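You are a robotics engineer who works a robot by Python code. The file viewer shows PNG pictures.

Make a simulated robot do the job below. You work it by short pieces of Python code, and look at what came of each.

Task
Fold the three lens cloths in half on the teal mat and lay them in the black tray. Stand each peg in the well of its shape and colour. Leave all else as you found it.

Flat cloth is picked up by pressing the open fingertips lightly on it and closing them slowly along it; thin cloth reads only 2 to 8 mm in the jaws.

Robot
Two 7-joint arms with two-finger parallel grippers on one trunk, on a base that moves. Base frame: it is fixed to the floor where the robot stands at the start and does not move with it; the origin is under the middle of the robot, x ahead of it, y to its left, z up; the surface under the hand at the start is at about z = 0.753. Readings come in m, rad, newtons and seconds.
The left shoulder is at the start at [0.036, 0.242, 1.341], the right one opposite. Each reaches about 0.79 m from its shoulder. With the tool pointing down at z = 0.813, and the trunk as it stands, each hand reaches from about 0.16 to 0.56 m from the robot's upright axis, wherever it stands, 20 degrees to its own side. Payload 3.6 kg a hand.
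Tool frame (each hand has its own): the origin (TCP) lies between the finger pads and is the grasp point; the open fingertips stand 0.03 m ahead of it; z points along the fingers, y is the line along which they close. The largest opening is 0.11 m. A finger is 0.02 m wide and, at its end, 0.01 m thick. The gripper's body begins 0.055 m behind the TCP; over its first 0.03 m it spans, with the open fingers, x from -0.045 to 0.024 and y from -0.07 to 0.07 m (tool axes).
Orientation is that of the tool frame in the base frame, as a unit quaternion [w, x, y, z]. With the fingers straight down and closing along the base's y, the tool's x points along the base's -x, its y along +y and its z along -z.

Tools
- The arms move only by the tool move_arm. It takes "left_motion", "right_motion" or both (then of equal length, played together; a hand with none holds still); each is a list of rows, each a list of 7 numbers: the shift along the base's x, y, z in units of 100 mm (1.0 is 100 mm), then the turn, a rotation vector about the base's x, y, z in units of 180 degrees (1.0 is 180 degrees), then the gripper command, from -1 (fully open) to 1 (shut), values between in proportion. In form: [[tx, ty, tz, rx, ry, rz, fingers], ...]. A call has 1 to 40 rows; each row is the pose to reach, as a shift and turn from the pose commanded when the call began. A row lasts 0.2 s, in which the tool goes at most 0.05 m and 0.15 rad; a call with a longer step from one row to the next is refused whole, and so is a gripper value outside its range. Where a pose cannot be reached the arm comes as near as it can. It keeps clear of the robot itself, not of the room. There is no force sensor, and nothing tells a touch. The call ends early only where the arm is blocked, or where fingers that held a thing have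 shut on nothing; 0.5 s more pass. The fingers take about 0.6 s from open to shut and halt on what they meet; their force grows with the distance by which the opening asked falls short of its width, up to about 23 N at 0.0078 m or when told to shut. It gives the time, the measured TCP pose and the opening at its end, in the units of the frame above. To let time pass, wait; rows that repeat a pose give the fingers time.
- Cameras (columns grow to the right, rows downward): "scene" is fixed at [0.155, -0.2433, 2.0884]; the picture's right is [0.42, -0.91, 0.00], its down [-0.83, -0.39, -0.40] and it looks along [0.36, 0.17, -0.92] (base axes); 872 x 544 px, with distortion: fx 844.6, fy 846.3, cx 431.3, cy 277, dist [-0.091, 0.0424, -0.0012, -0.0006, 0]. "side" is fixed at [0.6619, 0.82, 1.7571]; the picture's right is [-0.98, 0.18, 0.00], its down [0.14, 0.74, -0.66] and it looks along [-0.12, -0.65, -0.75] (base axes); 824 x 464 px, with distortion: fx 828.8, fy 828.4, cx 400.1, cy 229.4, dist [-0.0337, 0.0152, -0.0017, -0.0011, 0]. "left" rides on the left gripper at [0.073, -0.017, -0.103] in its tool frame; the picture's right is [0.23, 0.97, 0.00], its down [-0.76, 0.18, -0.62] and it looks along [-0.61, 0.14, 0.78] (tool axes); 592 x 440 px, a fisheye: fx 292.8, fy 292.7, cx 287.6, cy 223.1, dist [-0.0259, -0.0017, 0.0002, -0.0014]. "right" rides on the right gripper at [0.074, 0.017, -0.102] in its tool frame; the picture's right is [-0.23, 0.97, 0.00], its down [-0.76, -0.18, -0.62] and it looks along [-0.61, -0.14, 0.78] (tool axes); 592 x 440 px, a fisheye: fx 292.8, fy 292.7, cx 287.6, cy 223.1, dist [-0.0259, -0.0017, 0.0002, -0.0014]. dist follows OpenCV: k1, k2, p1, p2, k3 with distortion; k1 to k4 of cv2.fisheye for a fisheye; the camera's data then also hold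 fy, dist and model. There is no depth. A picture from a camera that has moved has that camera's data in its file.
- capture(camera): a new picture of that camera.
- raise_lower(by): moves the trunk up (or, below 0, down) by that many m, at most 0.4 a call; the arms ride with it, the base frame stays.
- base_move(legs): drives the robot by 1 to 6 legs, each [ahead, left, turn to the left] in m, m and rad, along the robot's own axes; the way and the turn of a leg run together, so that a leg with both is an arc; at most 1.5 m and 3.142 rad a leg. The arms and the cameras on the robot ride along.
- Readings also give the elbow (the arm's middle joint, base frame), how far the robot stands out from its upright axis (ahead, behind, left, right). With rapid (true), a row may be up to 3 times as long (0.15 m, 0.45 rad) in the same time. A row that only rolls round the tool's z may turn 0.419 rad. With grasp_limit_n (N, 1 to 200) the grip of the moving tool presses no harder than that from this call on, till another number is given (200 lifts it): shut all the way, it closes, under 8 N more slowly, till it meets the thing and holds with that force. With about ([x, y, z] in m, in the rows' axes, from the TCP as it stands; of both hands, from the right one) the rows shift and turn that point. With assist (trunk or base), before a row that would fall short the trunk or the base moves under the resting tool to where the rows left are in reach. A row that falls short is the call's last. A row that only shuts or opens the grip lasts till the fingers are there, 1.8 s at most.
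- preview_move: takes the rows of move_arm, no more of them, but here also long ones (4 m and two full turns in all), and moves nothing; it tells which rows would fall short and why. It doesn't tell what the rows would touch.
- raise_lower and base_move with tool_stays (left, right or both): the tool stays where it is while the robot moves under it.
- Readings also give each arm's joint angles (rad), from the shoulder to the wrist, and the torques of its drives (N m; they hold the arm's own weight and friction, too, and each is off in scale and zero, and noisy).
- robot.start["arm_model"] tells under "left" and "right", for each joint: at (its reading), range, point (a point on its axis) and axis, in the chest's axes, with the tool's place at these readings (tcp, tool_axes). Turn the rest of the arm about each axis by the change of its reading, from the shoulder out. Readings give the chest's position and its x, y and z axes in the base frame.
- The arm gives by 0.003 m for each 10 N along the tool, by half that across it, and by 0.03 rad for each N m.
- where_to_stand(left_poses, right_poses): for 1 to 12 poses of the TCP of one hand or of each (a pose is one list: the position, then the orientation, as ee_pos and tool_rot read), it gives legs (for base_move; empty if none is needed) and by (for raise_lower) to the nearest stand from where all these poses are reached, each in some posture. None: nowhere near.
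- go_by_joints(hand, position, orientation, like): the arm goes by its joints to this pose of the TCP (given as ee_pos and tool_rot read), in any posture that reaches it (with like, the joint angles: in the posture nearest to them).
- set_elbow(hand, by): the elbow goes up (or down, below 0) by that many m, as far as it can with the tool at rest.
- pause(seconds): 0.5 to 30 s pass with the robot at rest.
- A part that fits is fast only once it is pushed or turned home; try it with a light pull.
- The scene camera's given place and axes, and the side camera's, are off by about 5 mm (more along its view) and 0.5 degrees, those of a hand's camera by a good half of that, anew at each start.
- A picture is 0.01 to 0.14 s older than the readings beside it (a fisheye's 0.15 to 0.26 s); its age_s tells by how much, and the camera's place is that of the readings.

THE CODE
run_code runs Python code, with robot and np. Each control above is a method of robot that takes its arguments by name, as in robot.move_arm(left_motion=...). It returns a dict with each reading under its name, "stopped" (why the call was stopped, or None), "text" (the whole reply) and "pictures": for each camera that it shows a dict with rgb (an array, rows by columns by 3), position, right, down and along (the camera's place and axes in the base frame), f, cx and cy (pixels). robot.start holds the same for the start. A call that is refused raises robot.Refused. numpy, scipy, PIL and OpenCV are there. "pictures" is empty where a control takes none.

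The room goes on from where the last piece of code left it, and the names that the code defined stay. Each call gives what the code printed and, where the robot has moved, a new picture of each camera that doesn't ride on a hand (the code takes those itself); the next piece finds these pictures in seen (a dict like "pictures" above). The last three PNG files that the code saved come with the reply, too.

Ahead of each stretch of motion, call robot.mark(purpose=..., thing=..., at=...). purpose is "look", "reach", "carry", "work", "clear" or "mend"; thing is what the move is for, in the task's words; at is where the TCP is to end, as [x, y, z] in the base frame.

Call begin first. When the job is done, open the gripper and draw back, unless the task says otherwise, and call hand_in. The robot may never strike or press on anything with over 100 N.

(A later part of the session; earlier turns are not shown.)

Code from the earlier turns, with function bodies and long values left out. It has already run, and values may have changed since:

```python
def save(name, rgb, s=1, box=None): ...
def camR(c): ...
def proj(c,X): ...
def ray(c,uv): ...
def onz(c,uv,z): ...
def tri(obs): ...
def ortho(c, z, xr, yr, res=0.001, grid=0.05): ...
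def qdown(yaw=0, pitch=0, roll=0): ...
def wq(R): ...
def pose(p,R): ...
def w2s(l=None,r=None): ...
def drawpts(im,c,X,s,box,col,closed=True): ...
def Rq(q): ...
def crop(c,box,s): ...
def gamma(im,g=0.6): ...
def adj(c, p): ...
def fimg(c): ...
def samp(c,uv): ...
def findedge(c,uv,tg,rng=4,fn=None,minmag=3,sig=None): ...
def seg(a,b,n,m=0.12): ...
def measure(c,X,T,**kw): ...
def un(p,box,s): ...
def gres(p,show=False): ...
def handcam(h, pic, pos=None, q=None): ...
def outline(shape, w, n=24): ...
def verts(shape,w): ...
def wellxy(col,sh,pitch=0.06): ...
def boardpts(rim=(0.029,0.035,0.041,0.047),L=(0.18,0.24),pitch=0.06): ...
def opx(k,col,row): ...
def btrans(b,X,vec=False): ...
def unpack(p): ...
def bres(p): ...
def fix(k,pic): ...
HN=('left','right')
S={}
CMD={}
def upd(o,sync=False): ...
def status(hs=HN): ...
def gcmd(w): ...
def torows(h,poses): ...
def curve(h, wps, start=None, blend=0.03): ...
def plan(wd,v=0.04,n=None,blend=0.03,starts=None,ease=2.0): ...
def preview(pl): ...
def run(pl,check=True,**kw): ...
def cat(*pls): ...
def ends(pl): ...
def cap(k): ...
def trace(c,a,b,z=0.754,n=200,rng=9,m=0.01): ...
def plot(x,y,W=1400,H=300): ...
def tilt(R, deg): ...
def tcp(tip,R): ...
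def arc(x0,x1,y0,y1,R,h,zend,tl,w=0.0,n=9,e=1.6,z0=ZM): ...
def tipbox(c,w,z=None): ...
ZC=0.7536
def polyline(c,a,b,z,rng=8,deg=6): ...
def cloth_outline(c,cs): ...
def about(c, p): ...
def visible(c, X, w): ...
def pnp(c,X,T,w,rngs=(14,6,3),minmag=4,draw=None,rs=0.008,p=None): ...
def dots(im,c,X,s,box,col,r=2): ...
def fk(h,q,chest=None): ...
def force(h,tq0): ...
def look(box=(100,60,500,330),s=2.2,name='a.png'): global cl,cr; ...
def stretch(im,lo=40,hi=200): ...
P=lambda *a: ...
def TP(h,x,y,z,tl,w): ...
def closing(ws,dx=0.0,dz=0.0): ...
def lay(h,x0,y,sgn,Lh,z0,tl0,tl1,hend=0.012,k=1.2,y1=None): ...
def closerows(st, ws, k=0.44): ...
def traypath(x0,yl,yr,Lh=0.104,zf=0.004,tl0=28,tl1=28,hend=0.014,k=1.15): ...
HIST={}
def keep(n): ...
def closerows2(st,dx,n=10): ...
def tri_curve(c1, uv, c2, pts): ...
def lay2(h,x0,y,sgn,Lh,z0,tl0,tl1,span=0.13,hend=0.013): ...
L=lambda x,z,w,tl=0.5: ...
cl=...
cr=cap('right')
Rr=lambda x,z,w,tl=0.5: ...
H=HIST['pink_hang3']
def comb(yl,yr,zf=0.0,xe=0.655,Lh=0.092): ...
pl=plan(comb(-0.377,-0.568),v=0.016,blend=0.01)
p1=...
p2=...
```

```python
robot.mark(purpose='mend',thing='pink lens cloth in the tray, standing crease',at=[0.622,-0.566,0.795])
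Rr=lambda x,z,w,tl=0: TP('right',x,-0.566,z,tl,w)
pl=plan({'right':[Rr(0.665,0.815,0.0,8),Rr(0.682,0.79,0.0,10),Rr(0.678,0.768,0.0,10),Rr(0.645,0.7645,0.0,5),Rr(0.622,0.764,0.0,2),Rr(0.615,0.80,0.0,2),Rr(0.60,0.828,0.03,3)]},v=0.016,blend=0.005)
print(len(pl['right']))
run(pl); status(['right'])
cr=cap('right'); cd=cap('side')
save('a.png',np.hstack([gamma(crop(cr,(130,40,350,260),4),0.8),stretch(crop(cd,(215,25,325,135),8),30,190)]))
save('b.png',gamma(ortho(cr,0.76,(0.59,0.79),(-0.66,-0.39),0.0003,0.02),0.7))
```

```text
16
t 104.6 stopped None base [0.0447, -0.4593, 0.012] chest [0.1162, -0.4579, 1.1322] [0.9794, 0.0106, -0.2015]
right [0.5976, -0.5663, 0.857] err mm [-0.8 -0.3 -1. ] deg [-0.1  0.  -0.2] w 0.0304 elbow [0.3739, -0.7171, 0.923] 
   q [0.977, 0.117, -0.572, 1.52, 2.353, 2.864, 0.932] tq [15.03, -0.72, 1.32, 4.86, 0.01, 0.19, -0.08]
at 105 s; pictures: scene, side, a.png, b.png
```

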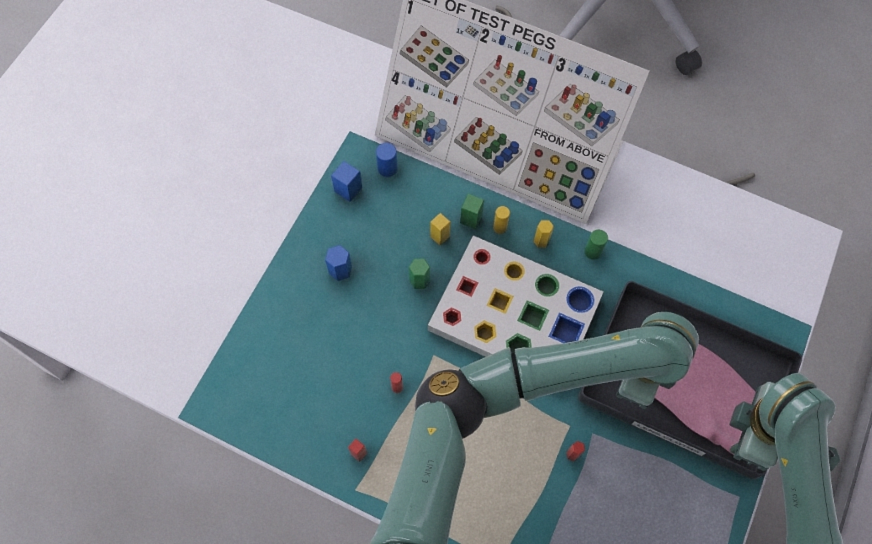

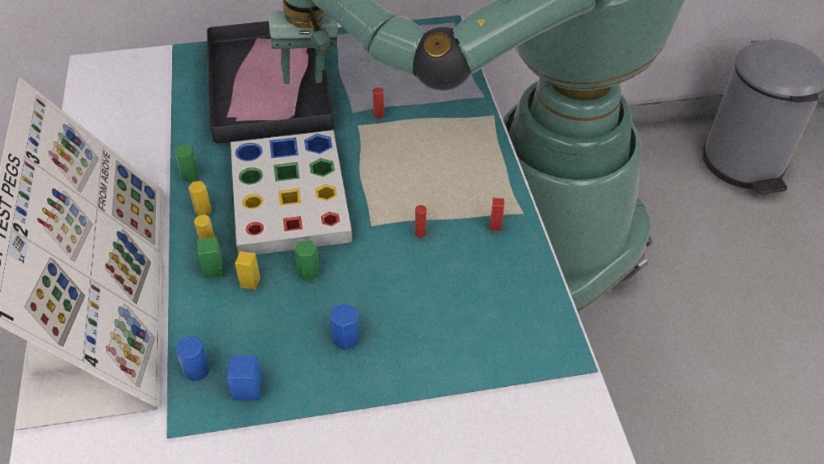

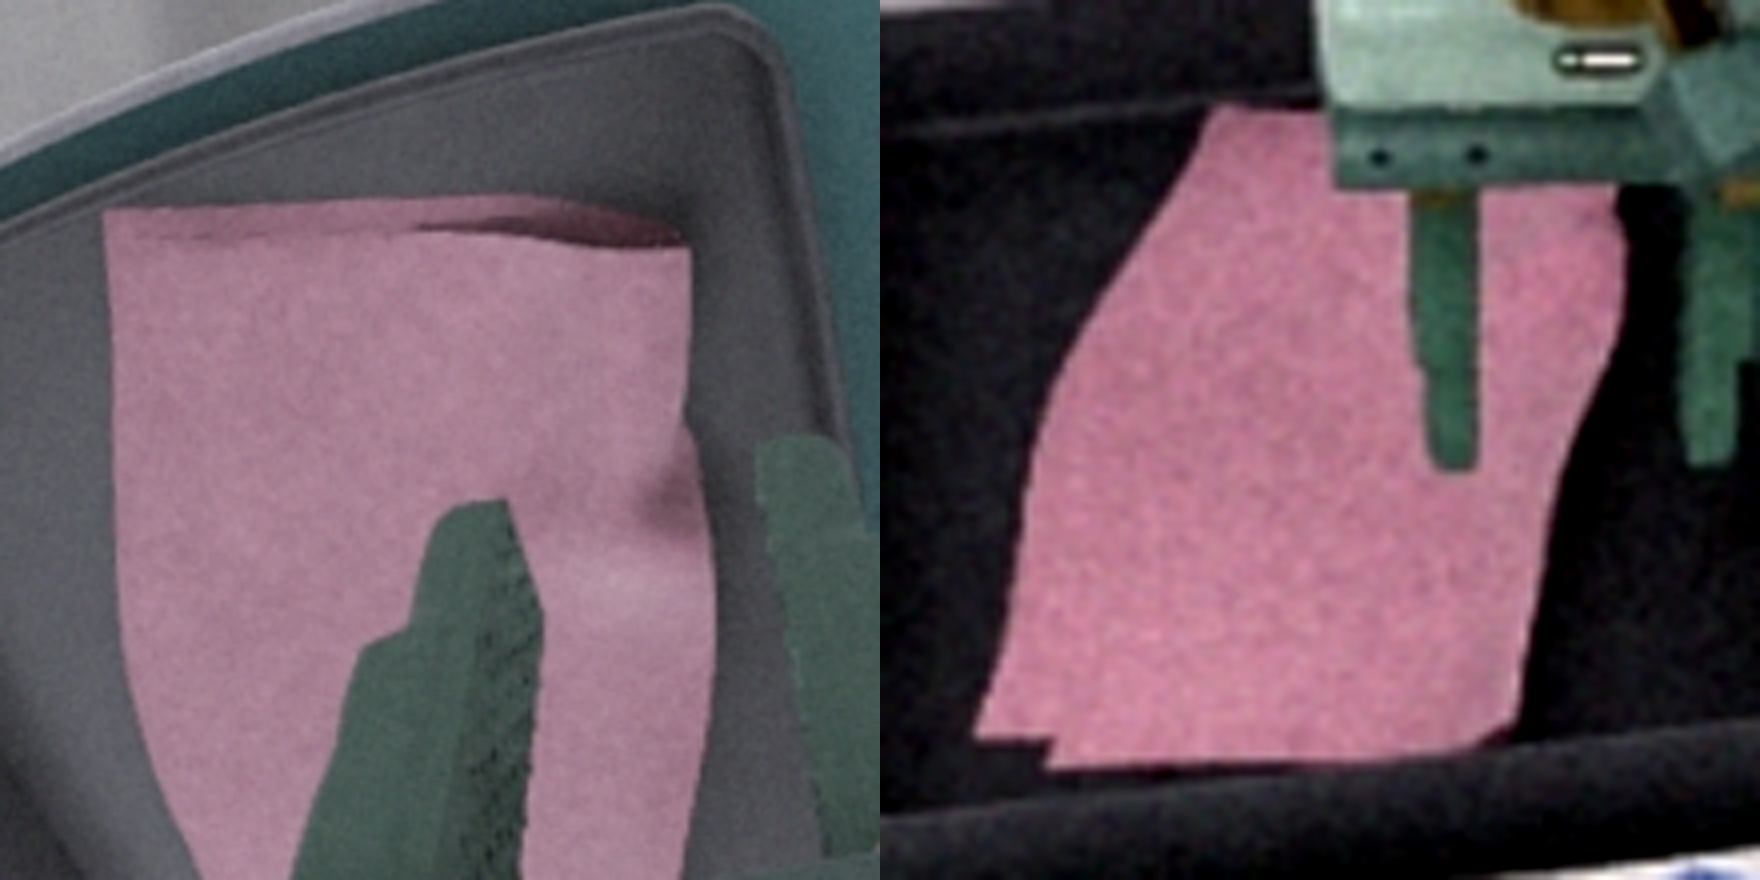

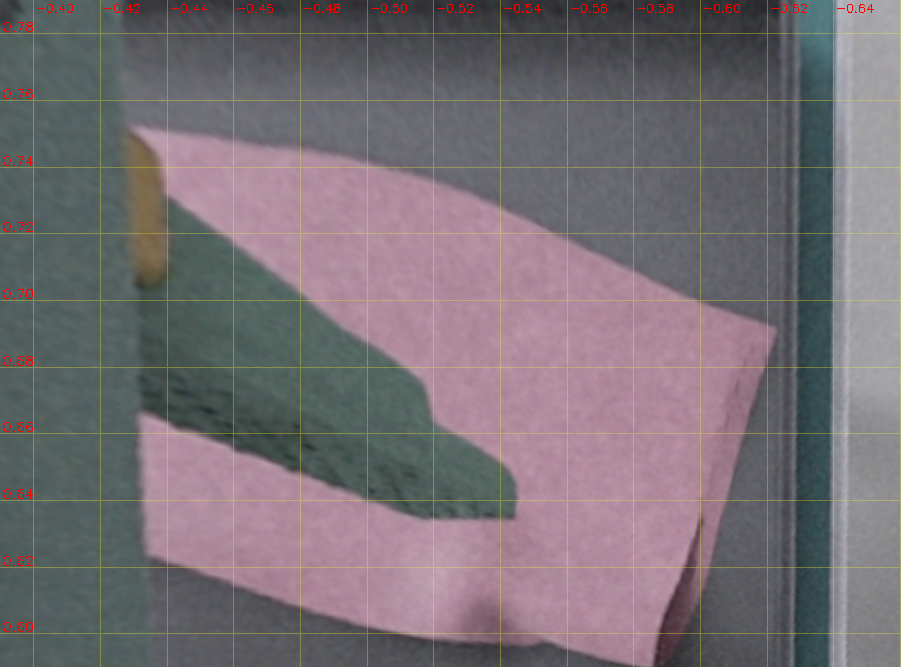

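```python
robot.mark(purpose='reach',thing='grey lens cloth, middle line',at=[0.406,-0.391,0.78])
p2=plan({'left':[TP('left',0.53,-0.392,0.832,3,0.048),TP('left',0.425,-0.392,0.805,0,0.048),TP('left',0.406,-0.391,0.770,0,0.048)],'right':[TP('right',0.53,-0.58,0.834,3,0.048),TP('right',0.425,-0.586,0.807,0,0.048),TP('right',0.406,-0.586,0.772,0,0.048)]},v=0.035,blend=0.02)
run(p2); status()
look((0,0,592,330),1.5); keep('grey_hover')
save('b.png',np.hstack([ortho(c,ZC,(0.25,0.58),(-0.66,-0.30),0.00042,0.02) for c in (cl,cr)]))
```

```text
t 106.8 stopped None base [0.0447, -0.4593, 0.012] chest [0.1161, -0.4577, 1.1328] [0.9796, 0.0105, -0.2007]
left [0.4058, -0.3906, 0.8003] err mm [-0.2  0.4  0.3] deg [ 0.1  0.1 -0.2] w 0.0487 elbow [0.377, -0.1039, 0.9691] 
   q [1.182, 0.45, -1.447, 2.087, 1.758, -2.101, 0.703] tq [10.06, -1.18, 8.16, 3.21, 0.09, 0.09, 0.08]
right [0.4055, -0.5858, 0.8015] err mm [-0.5  0.2 -0.5] deg [-0.1 -0.1 -0.2] w 0.0474 elbow [0.2819, -0.8219, 0.8789] 
   q [0.654, 0.48, -0.855, 2.215, 2.639, 2.806, 1.492] tq [8.7, 1.34, 1.91, 4.53, 0.07, 0.17, -0.08]
at 107 s; pictures: scene, side, a.png, b.png
```

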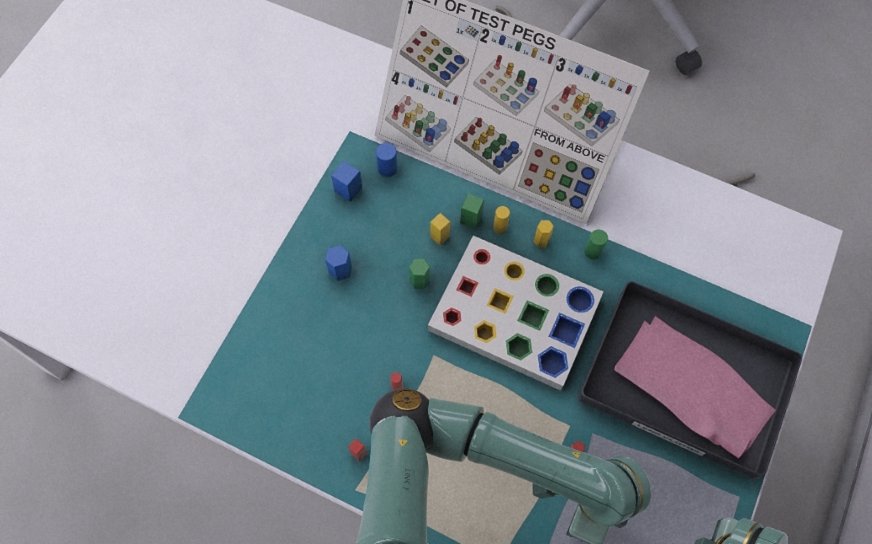

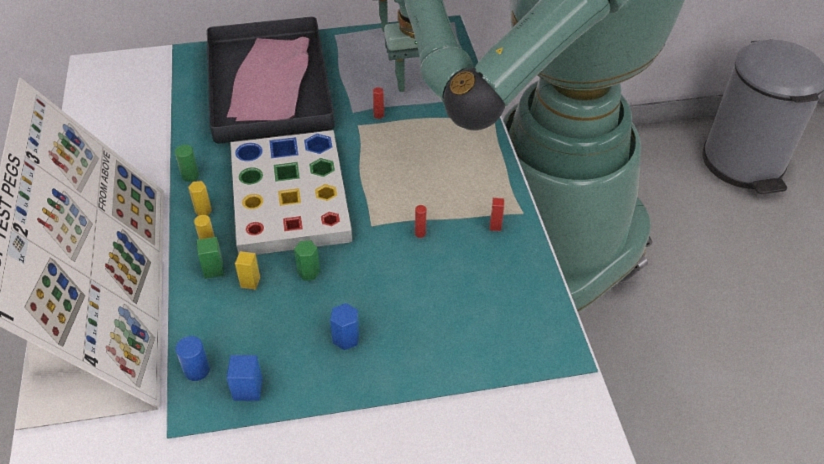

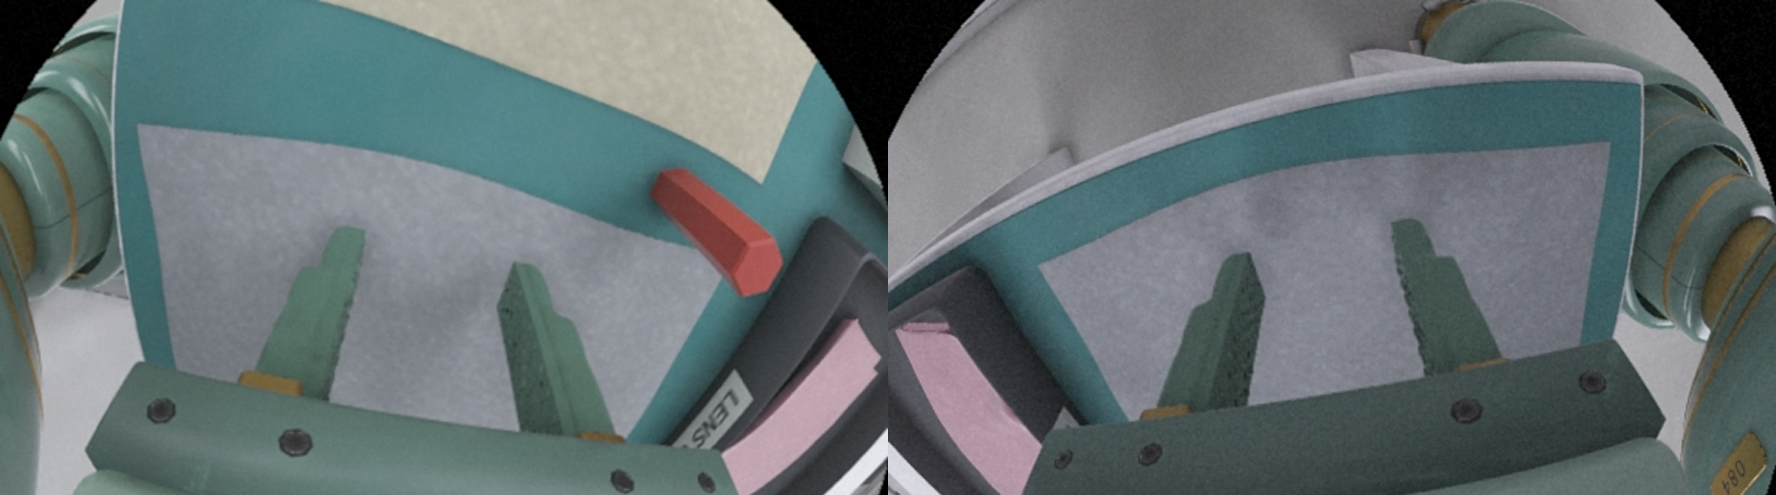

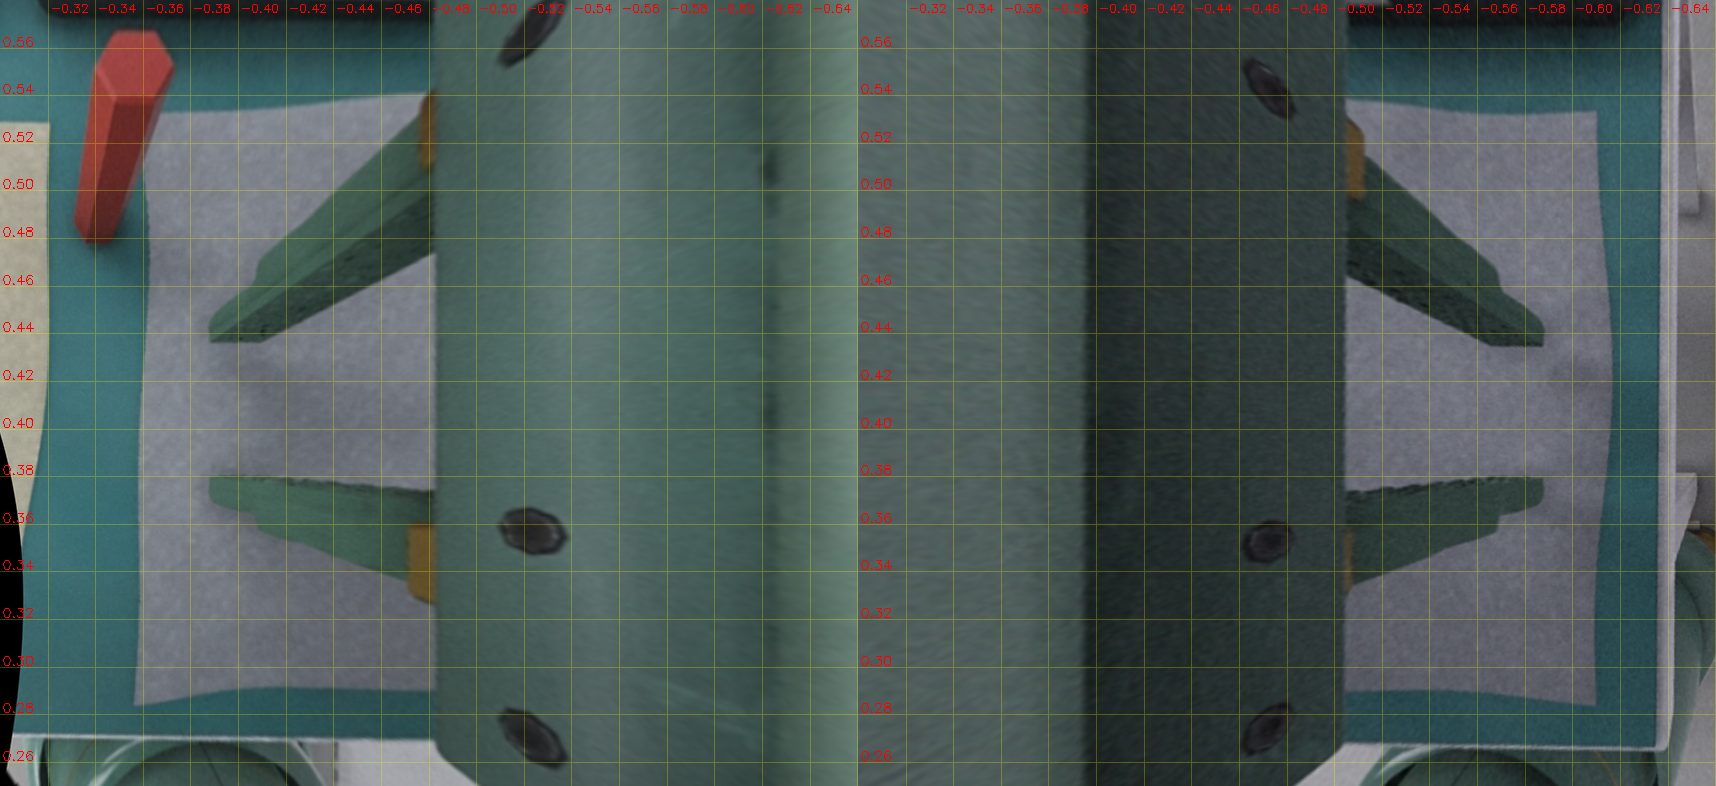

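```python
def press(xl,yl,xr,yr,w,zl=0.750,zr=0.7525,tl=0.0,n=3):
    pl=plan({'left':[TP('left',xl,yl,zl,tl,w)],'right':[TP('right',xr,yr,zr,tl,w)]},n=n)
    run(pl)
    e={h:S[h+'_ee_pos'][2]-CMD[h][0][2] for h in HN}
    print('press depth mm',{h:round(e[h]*1000,1) for h in HN},[S[h+'_ee_pos'] for h in HN])
    return e
def closeon(e,dx={'left':0,'right':0},depth=0.004,n=10):
    pl={}
    for h in HN:
        p,R,w0=CMD[h]; dz=np.clip(e[h]-depth,-0.004,0.003)
        ws=list(np.linspace(w0,0.008,n+1)[1:])+[0.0,0.0]; o=[]
        for i,w in enumerate(ws):
            u=min(1,(w0-w)/(w0-0.002)); d=dx[h](u) if callable(dx[h]) else dx[h]*u
            o.append((p+np.array([d,0,dz+0.00012*i+(0.001 if w==0 else 0)]),R,float(w)))
        pl[h]=o
    run(pl); print('widths',[S[h+'_gripper_width'] for h in HN],[S[h+'_ee_pos'] for h in HN])
e=press(0.405,-0.391,0.405,-0.586,0.048)
if min(e.values())>0.0015:
    closeon(e)
look((60,20,540,330),1.85); keep('grey_pinch')
save('b.png',np.hstack([ortho(c,ZC,(0.25,0.58),(-0.66,-0.30),0.00042,0.02) for c in (cl,cr)]))
```

```text
press depth mm {'left': np.float64(3.8), 'right': np.float64(2.7)} [[0.4043, -0.3906, 0.7838], [0.4035, -0.5858, 0.7852]]
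widths [0.0019, 0.0019] [[0.4048, -0.3911, 0.7839], [0.4044, -0.5856, 0.7852]]
at 111 s; pictures: scene, side, a.png, b.png
```

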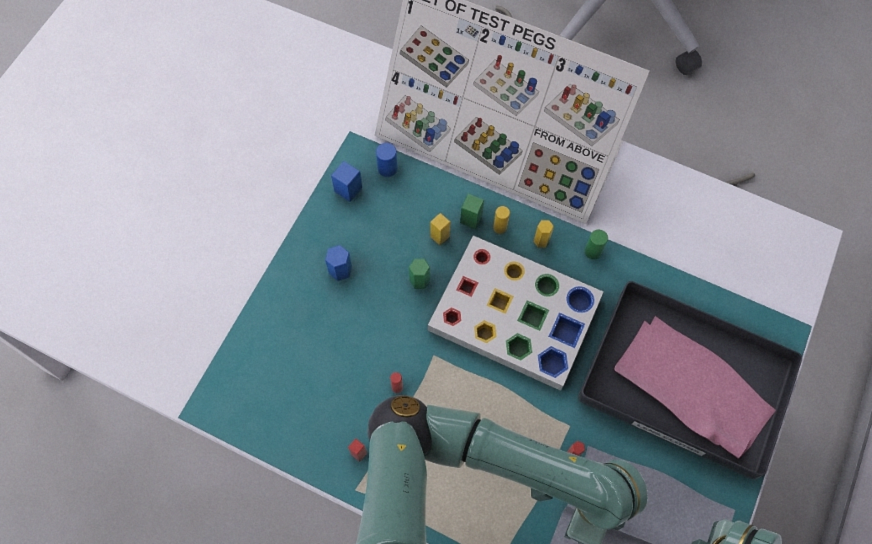

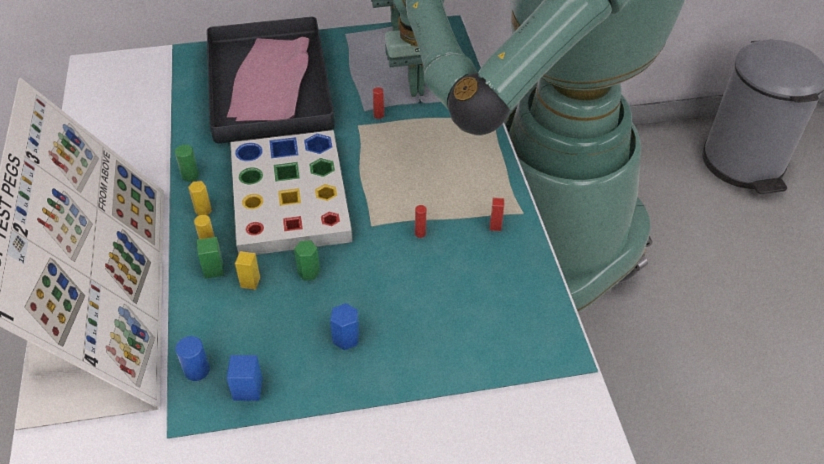

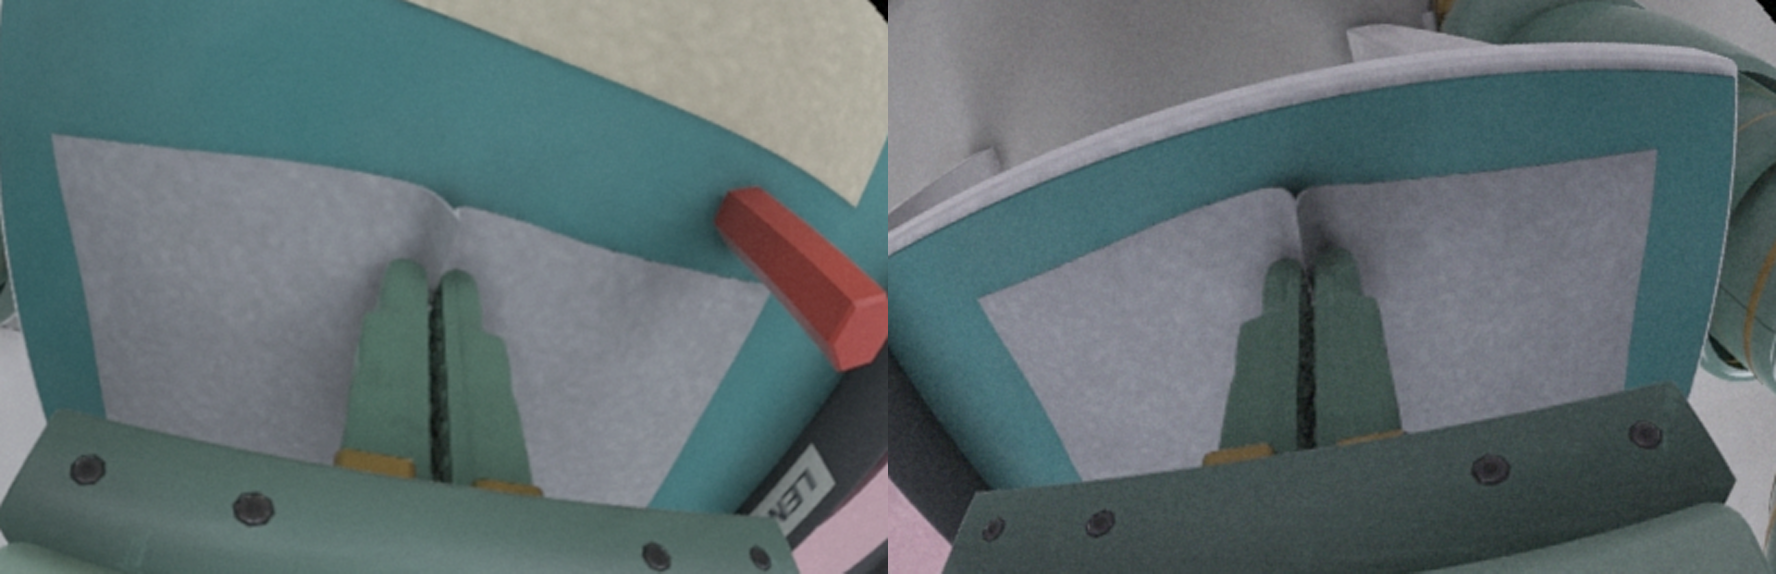

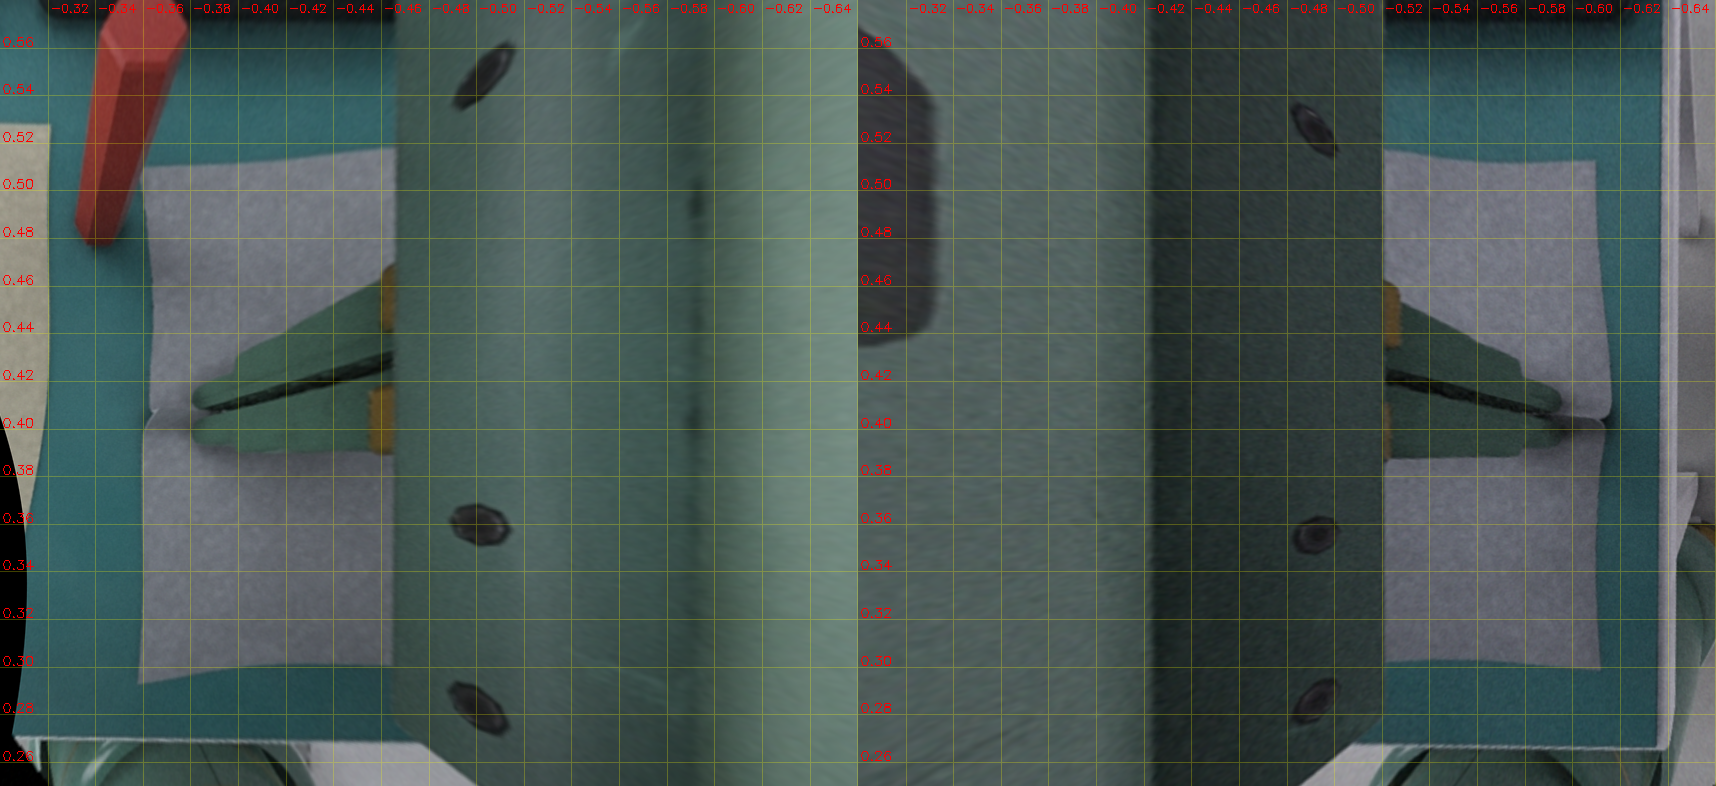

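```python
import inspect
status()
print({h:(CMD[h][0],CMD[h][2]) for h in CMD})
```

```text
t 110.8 stopped None base [0.0447, -0.4593, 0.012] chest [0.1158, -0.4579, 1.1325] [0.9796, 0.0105, -0.2006]
left [0.4048, -0.3911, 0.7839] err mm [-0.2 -0.1  1.8] deg [-0.1 -0.1 -0.3] w 0.0019 elbow [0.3701, -0.1039, 0.9581] 
   q [1.14, 0.45, -1.452, 2.066, 1.689, -2.073, 0.661] tq [8.67, 0.31, 5.93, 2.91, 0.26, -0.15, 0.12]
right [0.4044, -0.5856, 0.7852] err mm [-0.6  0.4  1.7] deg [-0.1 -0.1  0. ] w 0.0019 elbow [0.2698, -0.82, 0.871] 
   q [0.604, 0.469, -0.846, 2.189, 2.656, 2.719, 1.522] tq [6.12, 2.82, 0.66, 3.82, 0.07, 0.42, -0.08]
{'left': (array([ 0.405  , -0.391  ,  0.78212]), 0.0), 'right': (array([ 0.405  , -0.586  ,  0.78352]), 0.0)}
at 111 s; pictures: none, as the robot has not moved
```

```python
cs=cap('scene'); cd=cap('side')
save('a.png',cs['rgb'],1.5); save('b.png',cd['rgb'],1.5)
look(name='c.png')
```

```text
at 111 s; pictures: a.png, b.png, c.png
```

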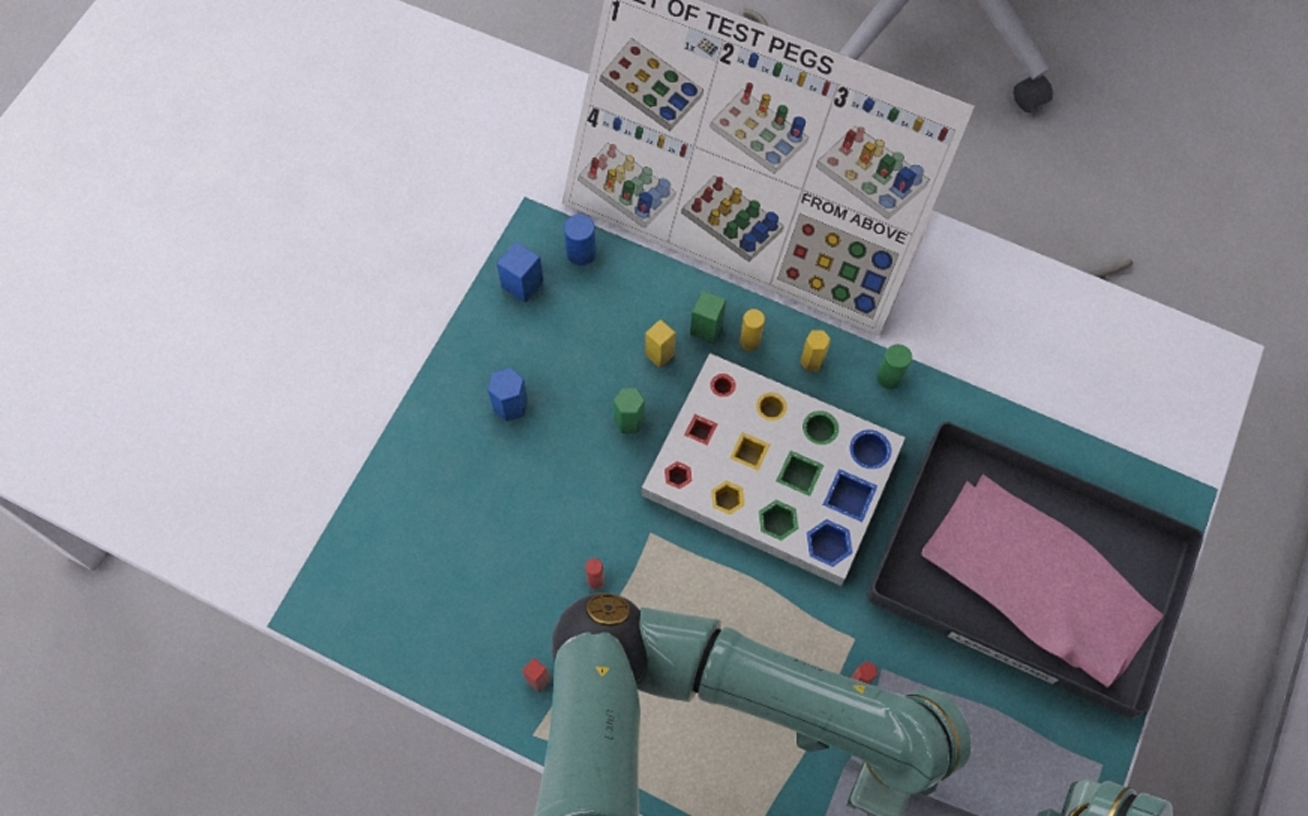

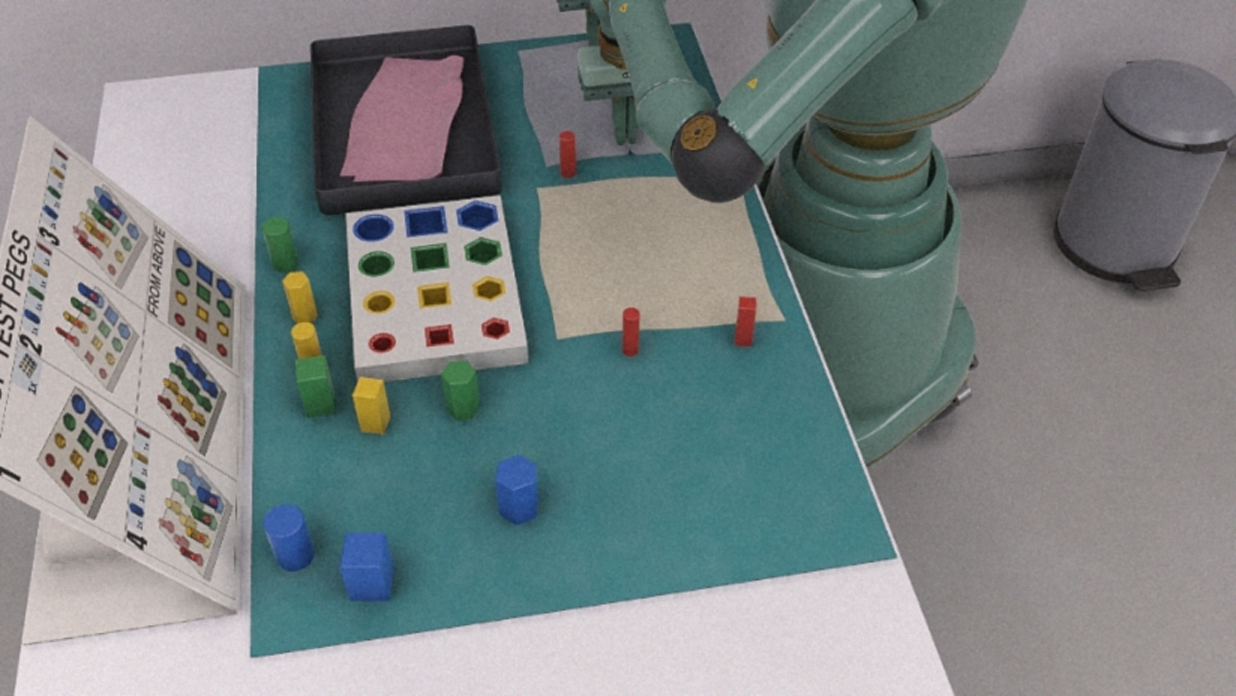

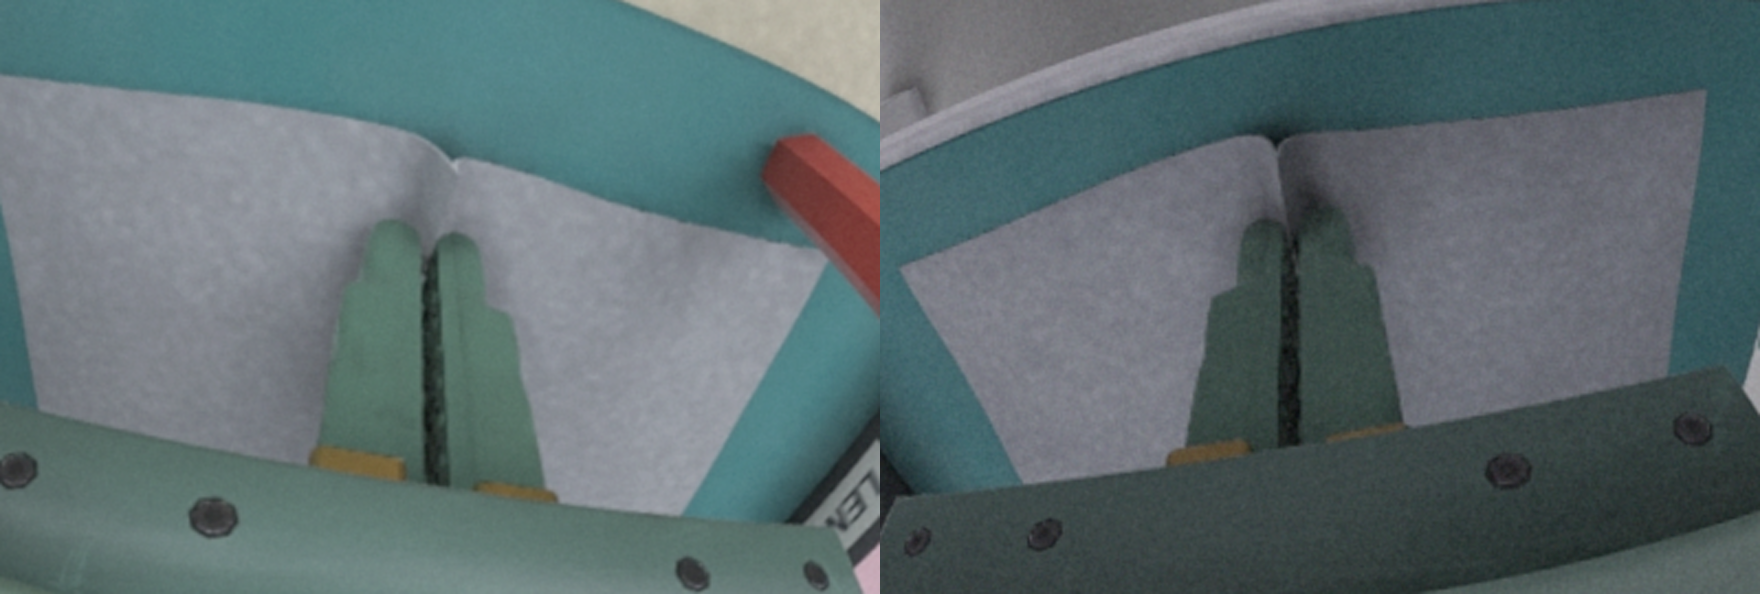

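```python
yl,yr=-0.396,-0.591
for x0 in (0.40,0.385,0.37):
    wd={h:[TP(h,0.402,(y+CMD[h][0][1])/2,0.81,0,0),TP(h,x0,y,0.878,0,0)]+lay(h,x0,y,+1,0.108,ZC+(0 if h=='left' else 0.0015),0,-20,0.013,1.2) for h,y in (('left',yl),('right',yr))}
    pl=plan(wd,v=0.025,blend=0.01)
    print(x0,len(pl['left']),preview(pl)[:600]); print(pl['left'][-1][0])
```

```text
0.4 14 right hand would fall short: row 4, 5, 6, 7, 8, 9, 10, 11, 12, 13 (row 4: joint 5, 6 at its end (1 is at the shoulder); short by 0.006 m and 0.0 rad; another posture of the arm reaches the last pose; with assist the robot looks for a place from which the rows are in reach)
[ 0.5242606  -0.396       0.79479078]
0.385 14 right hand would fall short: row 4, 5, 6, 7, 8, 9, 10, 11, 12, 13, 14 (row 4: joint 5, 6 at its end (1 is at the shoulder); short by 0.006 m and 0.0 rad; another posture of the arm reaches the last pose; with assist the robot looks for a place from which the rows are in reach)
[ 0.5092606  -0.396       0.79479078]
0.37 14 right hand would fall short: row 4, 5, 6, 7, 8, 9, 10, 11, 12, 13, 14 (row 4: joint 5, 6 at its end (1 is at the shoulder); short by 0.007 m and 0.0 rad; another posture of the arm reaches the last pose; with assist the robot looks for a place from which the rows are in reach)
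[ 0.4942606  -0.396       0.79479078]
at 111 s; pictures: scene, side
```

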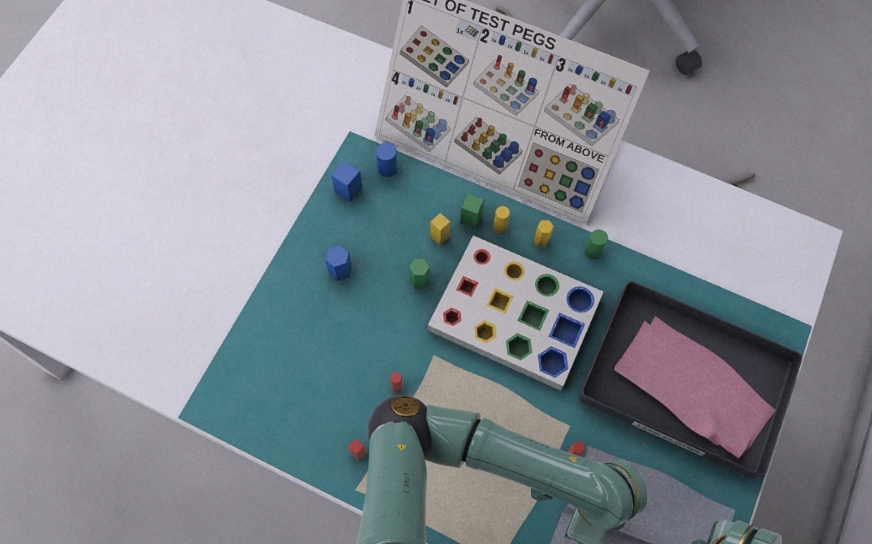

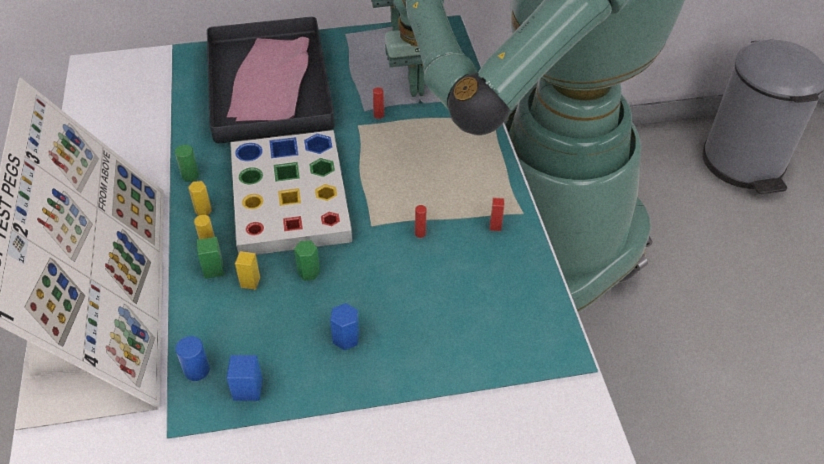

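```python
for j in robot.start['arm_model']['right']['joints'] if isinstance(robot.start['arm_model']['right'],dict) and 'joints' in robot.start['arm_model']['right'] else [robot.start['arm_model']['right']]: print(j)
for x0,tl,zt in ((0.50,0,0.878),(0.51,0,0.878),(0.51,5,0.878),(0.51,10,0.878)):
    wd={h:[TP(h,0.41,(y+CMD[h][0][1])/2,0.80,tl*0.5,0),TP(h,0.45,y,0.865,tl,0),TP(h,x0,y,zt,tl,0)]+lay(h,x0,y,-1,0.108,ZC+(0 if h=='left' else 0.0015),tl,20,0.013,1.2) for h,y in (('left',yl),('right',yr))}
    pl=plan(wd,v=0.025,blend=0.01)
    print(x0,tl,len(pl['left']),preview(pl)[:600]); print(pl['left'][-1][0])
```

```text
{'at': [0.62937, -0.24173, 0.30212, 1.57935, 1.4392, 2.85274, 1.51687], 'range': [[-1.15192, 2.96706], [-0.40143, 2.56563], [-2.56563, 2.56563], [0.03491, 2.51327], [-2.86234, 2.86234], [-2.86234, 2.86234], [-3.00197, 3.00197]], 'point': [[0.0194, -0.1737, 0.0002], [0.0194, -0.2417, 0.0002], [0.0729, -0.2193, -0.0732], [0.2215, -0.1755, -0.2299], [0.3129, -0.1954, -0.2055], [0.4712, -0.2524, -0.1053], [0.4741, -0.2525, -0.1603]], 'axis': [[0.0, -1.0, 0.0], [-0.8082, 0.0, -0.589], [0.5719, 0.2393, -0.7847], [-0.1059, -0.9269, -0.3599], [0.8086, -0.291, 0.5114], [0.8892, -0.0476, -0.455], [0.0514, -0.002, -0.9987]], 'slides': [False, False, False, False, False, False, False], 'tcp': [0.481, -0.2527, -0.2951], 'tool_axes': [[-0.9987, -0.0001, -0.0514], [0.0, 1.0, -0.002], [0.0514, -0.002, -0.9987]]}
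0.5 0 16 right hand would fall short: row 5, 6, 7, 8, 9 (row 5: joint 5, 6 at its end (1 is at the shoulder); short by 0.021 m and 0.0 rad; another posture of the arm reaches the last pose; with assist the robot looks for a place from which the rows are in reach)
[ 0.3757394  -0.396       0.79479078]
0.51 0 16 right hand would fall short: row 5, 6, 7, 8, 9 (row 5: joint 5, 6 at its end (1 is at the shoulder); short by 0.024 m and 0.0 rad; another posture of the arm reaches the last pose; with assist the robot looks for a place from which the rows are in reach)
[ 0.3857394  -0.396       0.79479078]
0.51 5 16 right hand would fall short: row 6, 7, 8 (row 6: joint 5, 6 at its end (1 is at the shoulder); short by 0.021 m and 0.0 rad; another posture of the arm reaches the last pose; with assist the robot looks for a place from which the rows are in reach)
[ 0.3857394  -0.396       0.79479078]
0.51 10 16 every row is in reach
[ 0.3857394  -0.396       0.79479078]
at 111 s; pictures: scene, side
```

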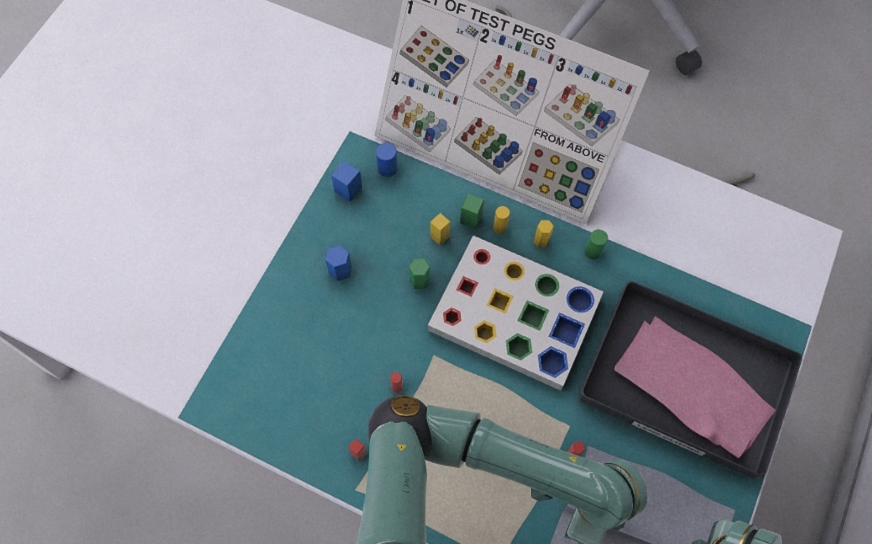

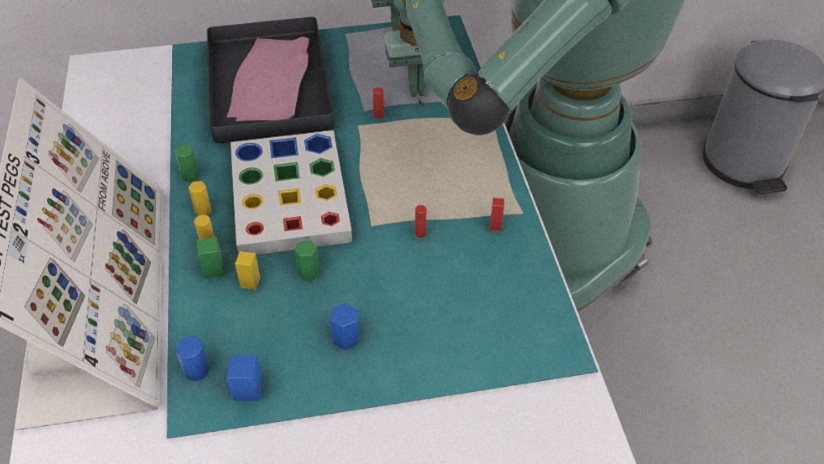

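```python
robot.mark(purpose='work',thing='grey lens cloth',at=[0.375,-0.396,0.795])
wd={h:[TP(h,0.41,(y+CMD[h][0][1])/2,0.80,5,0),TP(h,0.445,y,0.868,10,0),TP(h,0.50,y,0.88,10,0)] for h,y in (('left',yl),('right',yr))}
pl=plan(wd,v=0.025,blend=0.02); o=run(pl); status()
look((0,0,592,440),1.5,'a.png')
cd=cap('side'); cs=cap('scene')
save('b.png',np.hstack([crop(cd,(300,0,500,150),4),crop(cs,(560,394,760,544),4)]))
```

```text
t 113.1 stopped None base [0.0447, -0.4593, 0.012] chest [0.1163, -0.4579, 1.1328] [0.9796, 0.0106, -0.2008]
left [0.4941, -0.3961, 0.9095] err mm [-0.7 -0.1 -0. ] deg [ 0.1 -0.1  0. ] w 0.0019 elbow [0.416, -0.1149, 1.043] 
   q [1.456, 0.407, -1.333, 1.993, 1.951, -2.215, 0.693] tq [12.62, -0.79, 9.38, 2.07, -0.02, -0.19, 0.12]
right [0.494, -0.5911, 0.9092] err mm [-0.8 -0.1 -0.3] deg [0.2 0.2 0. ] w 0.0019 elbow [0.367, -0.8281, 0.959] 
   q [1.066, 0.506, -0.871, 2.131, 2.841, 2.831, 1.511] tq [12.16, 1.53, 3.35, 2.23, -0.25, 0.02, -0.12]
at 115 s; pictures: scene, side, a.png, b.png
```

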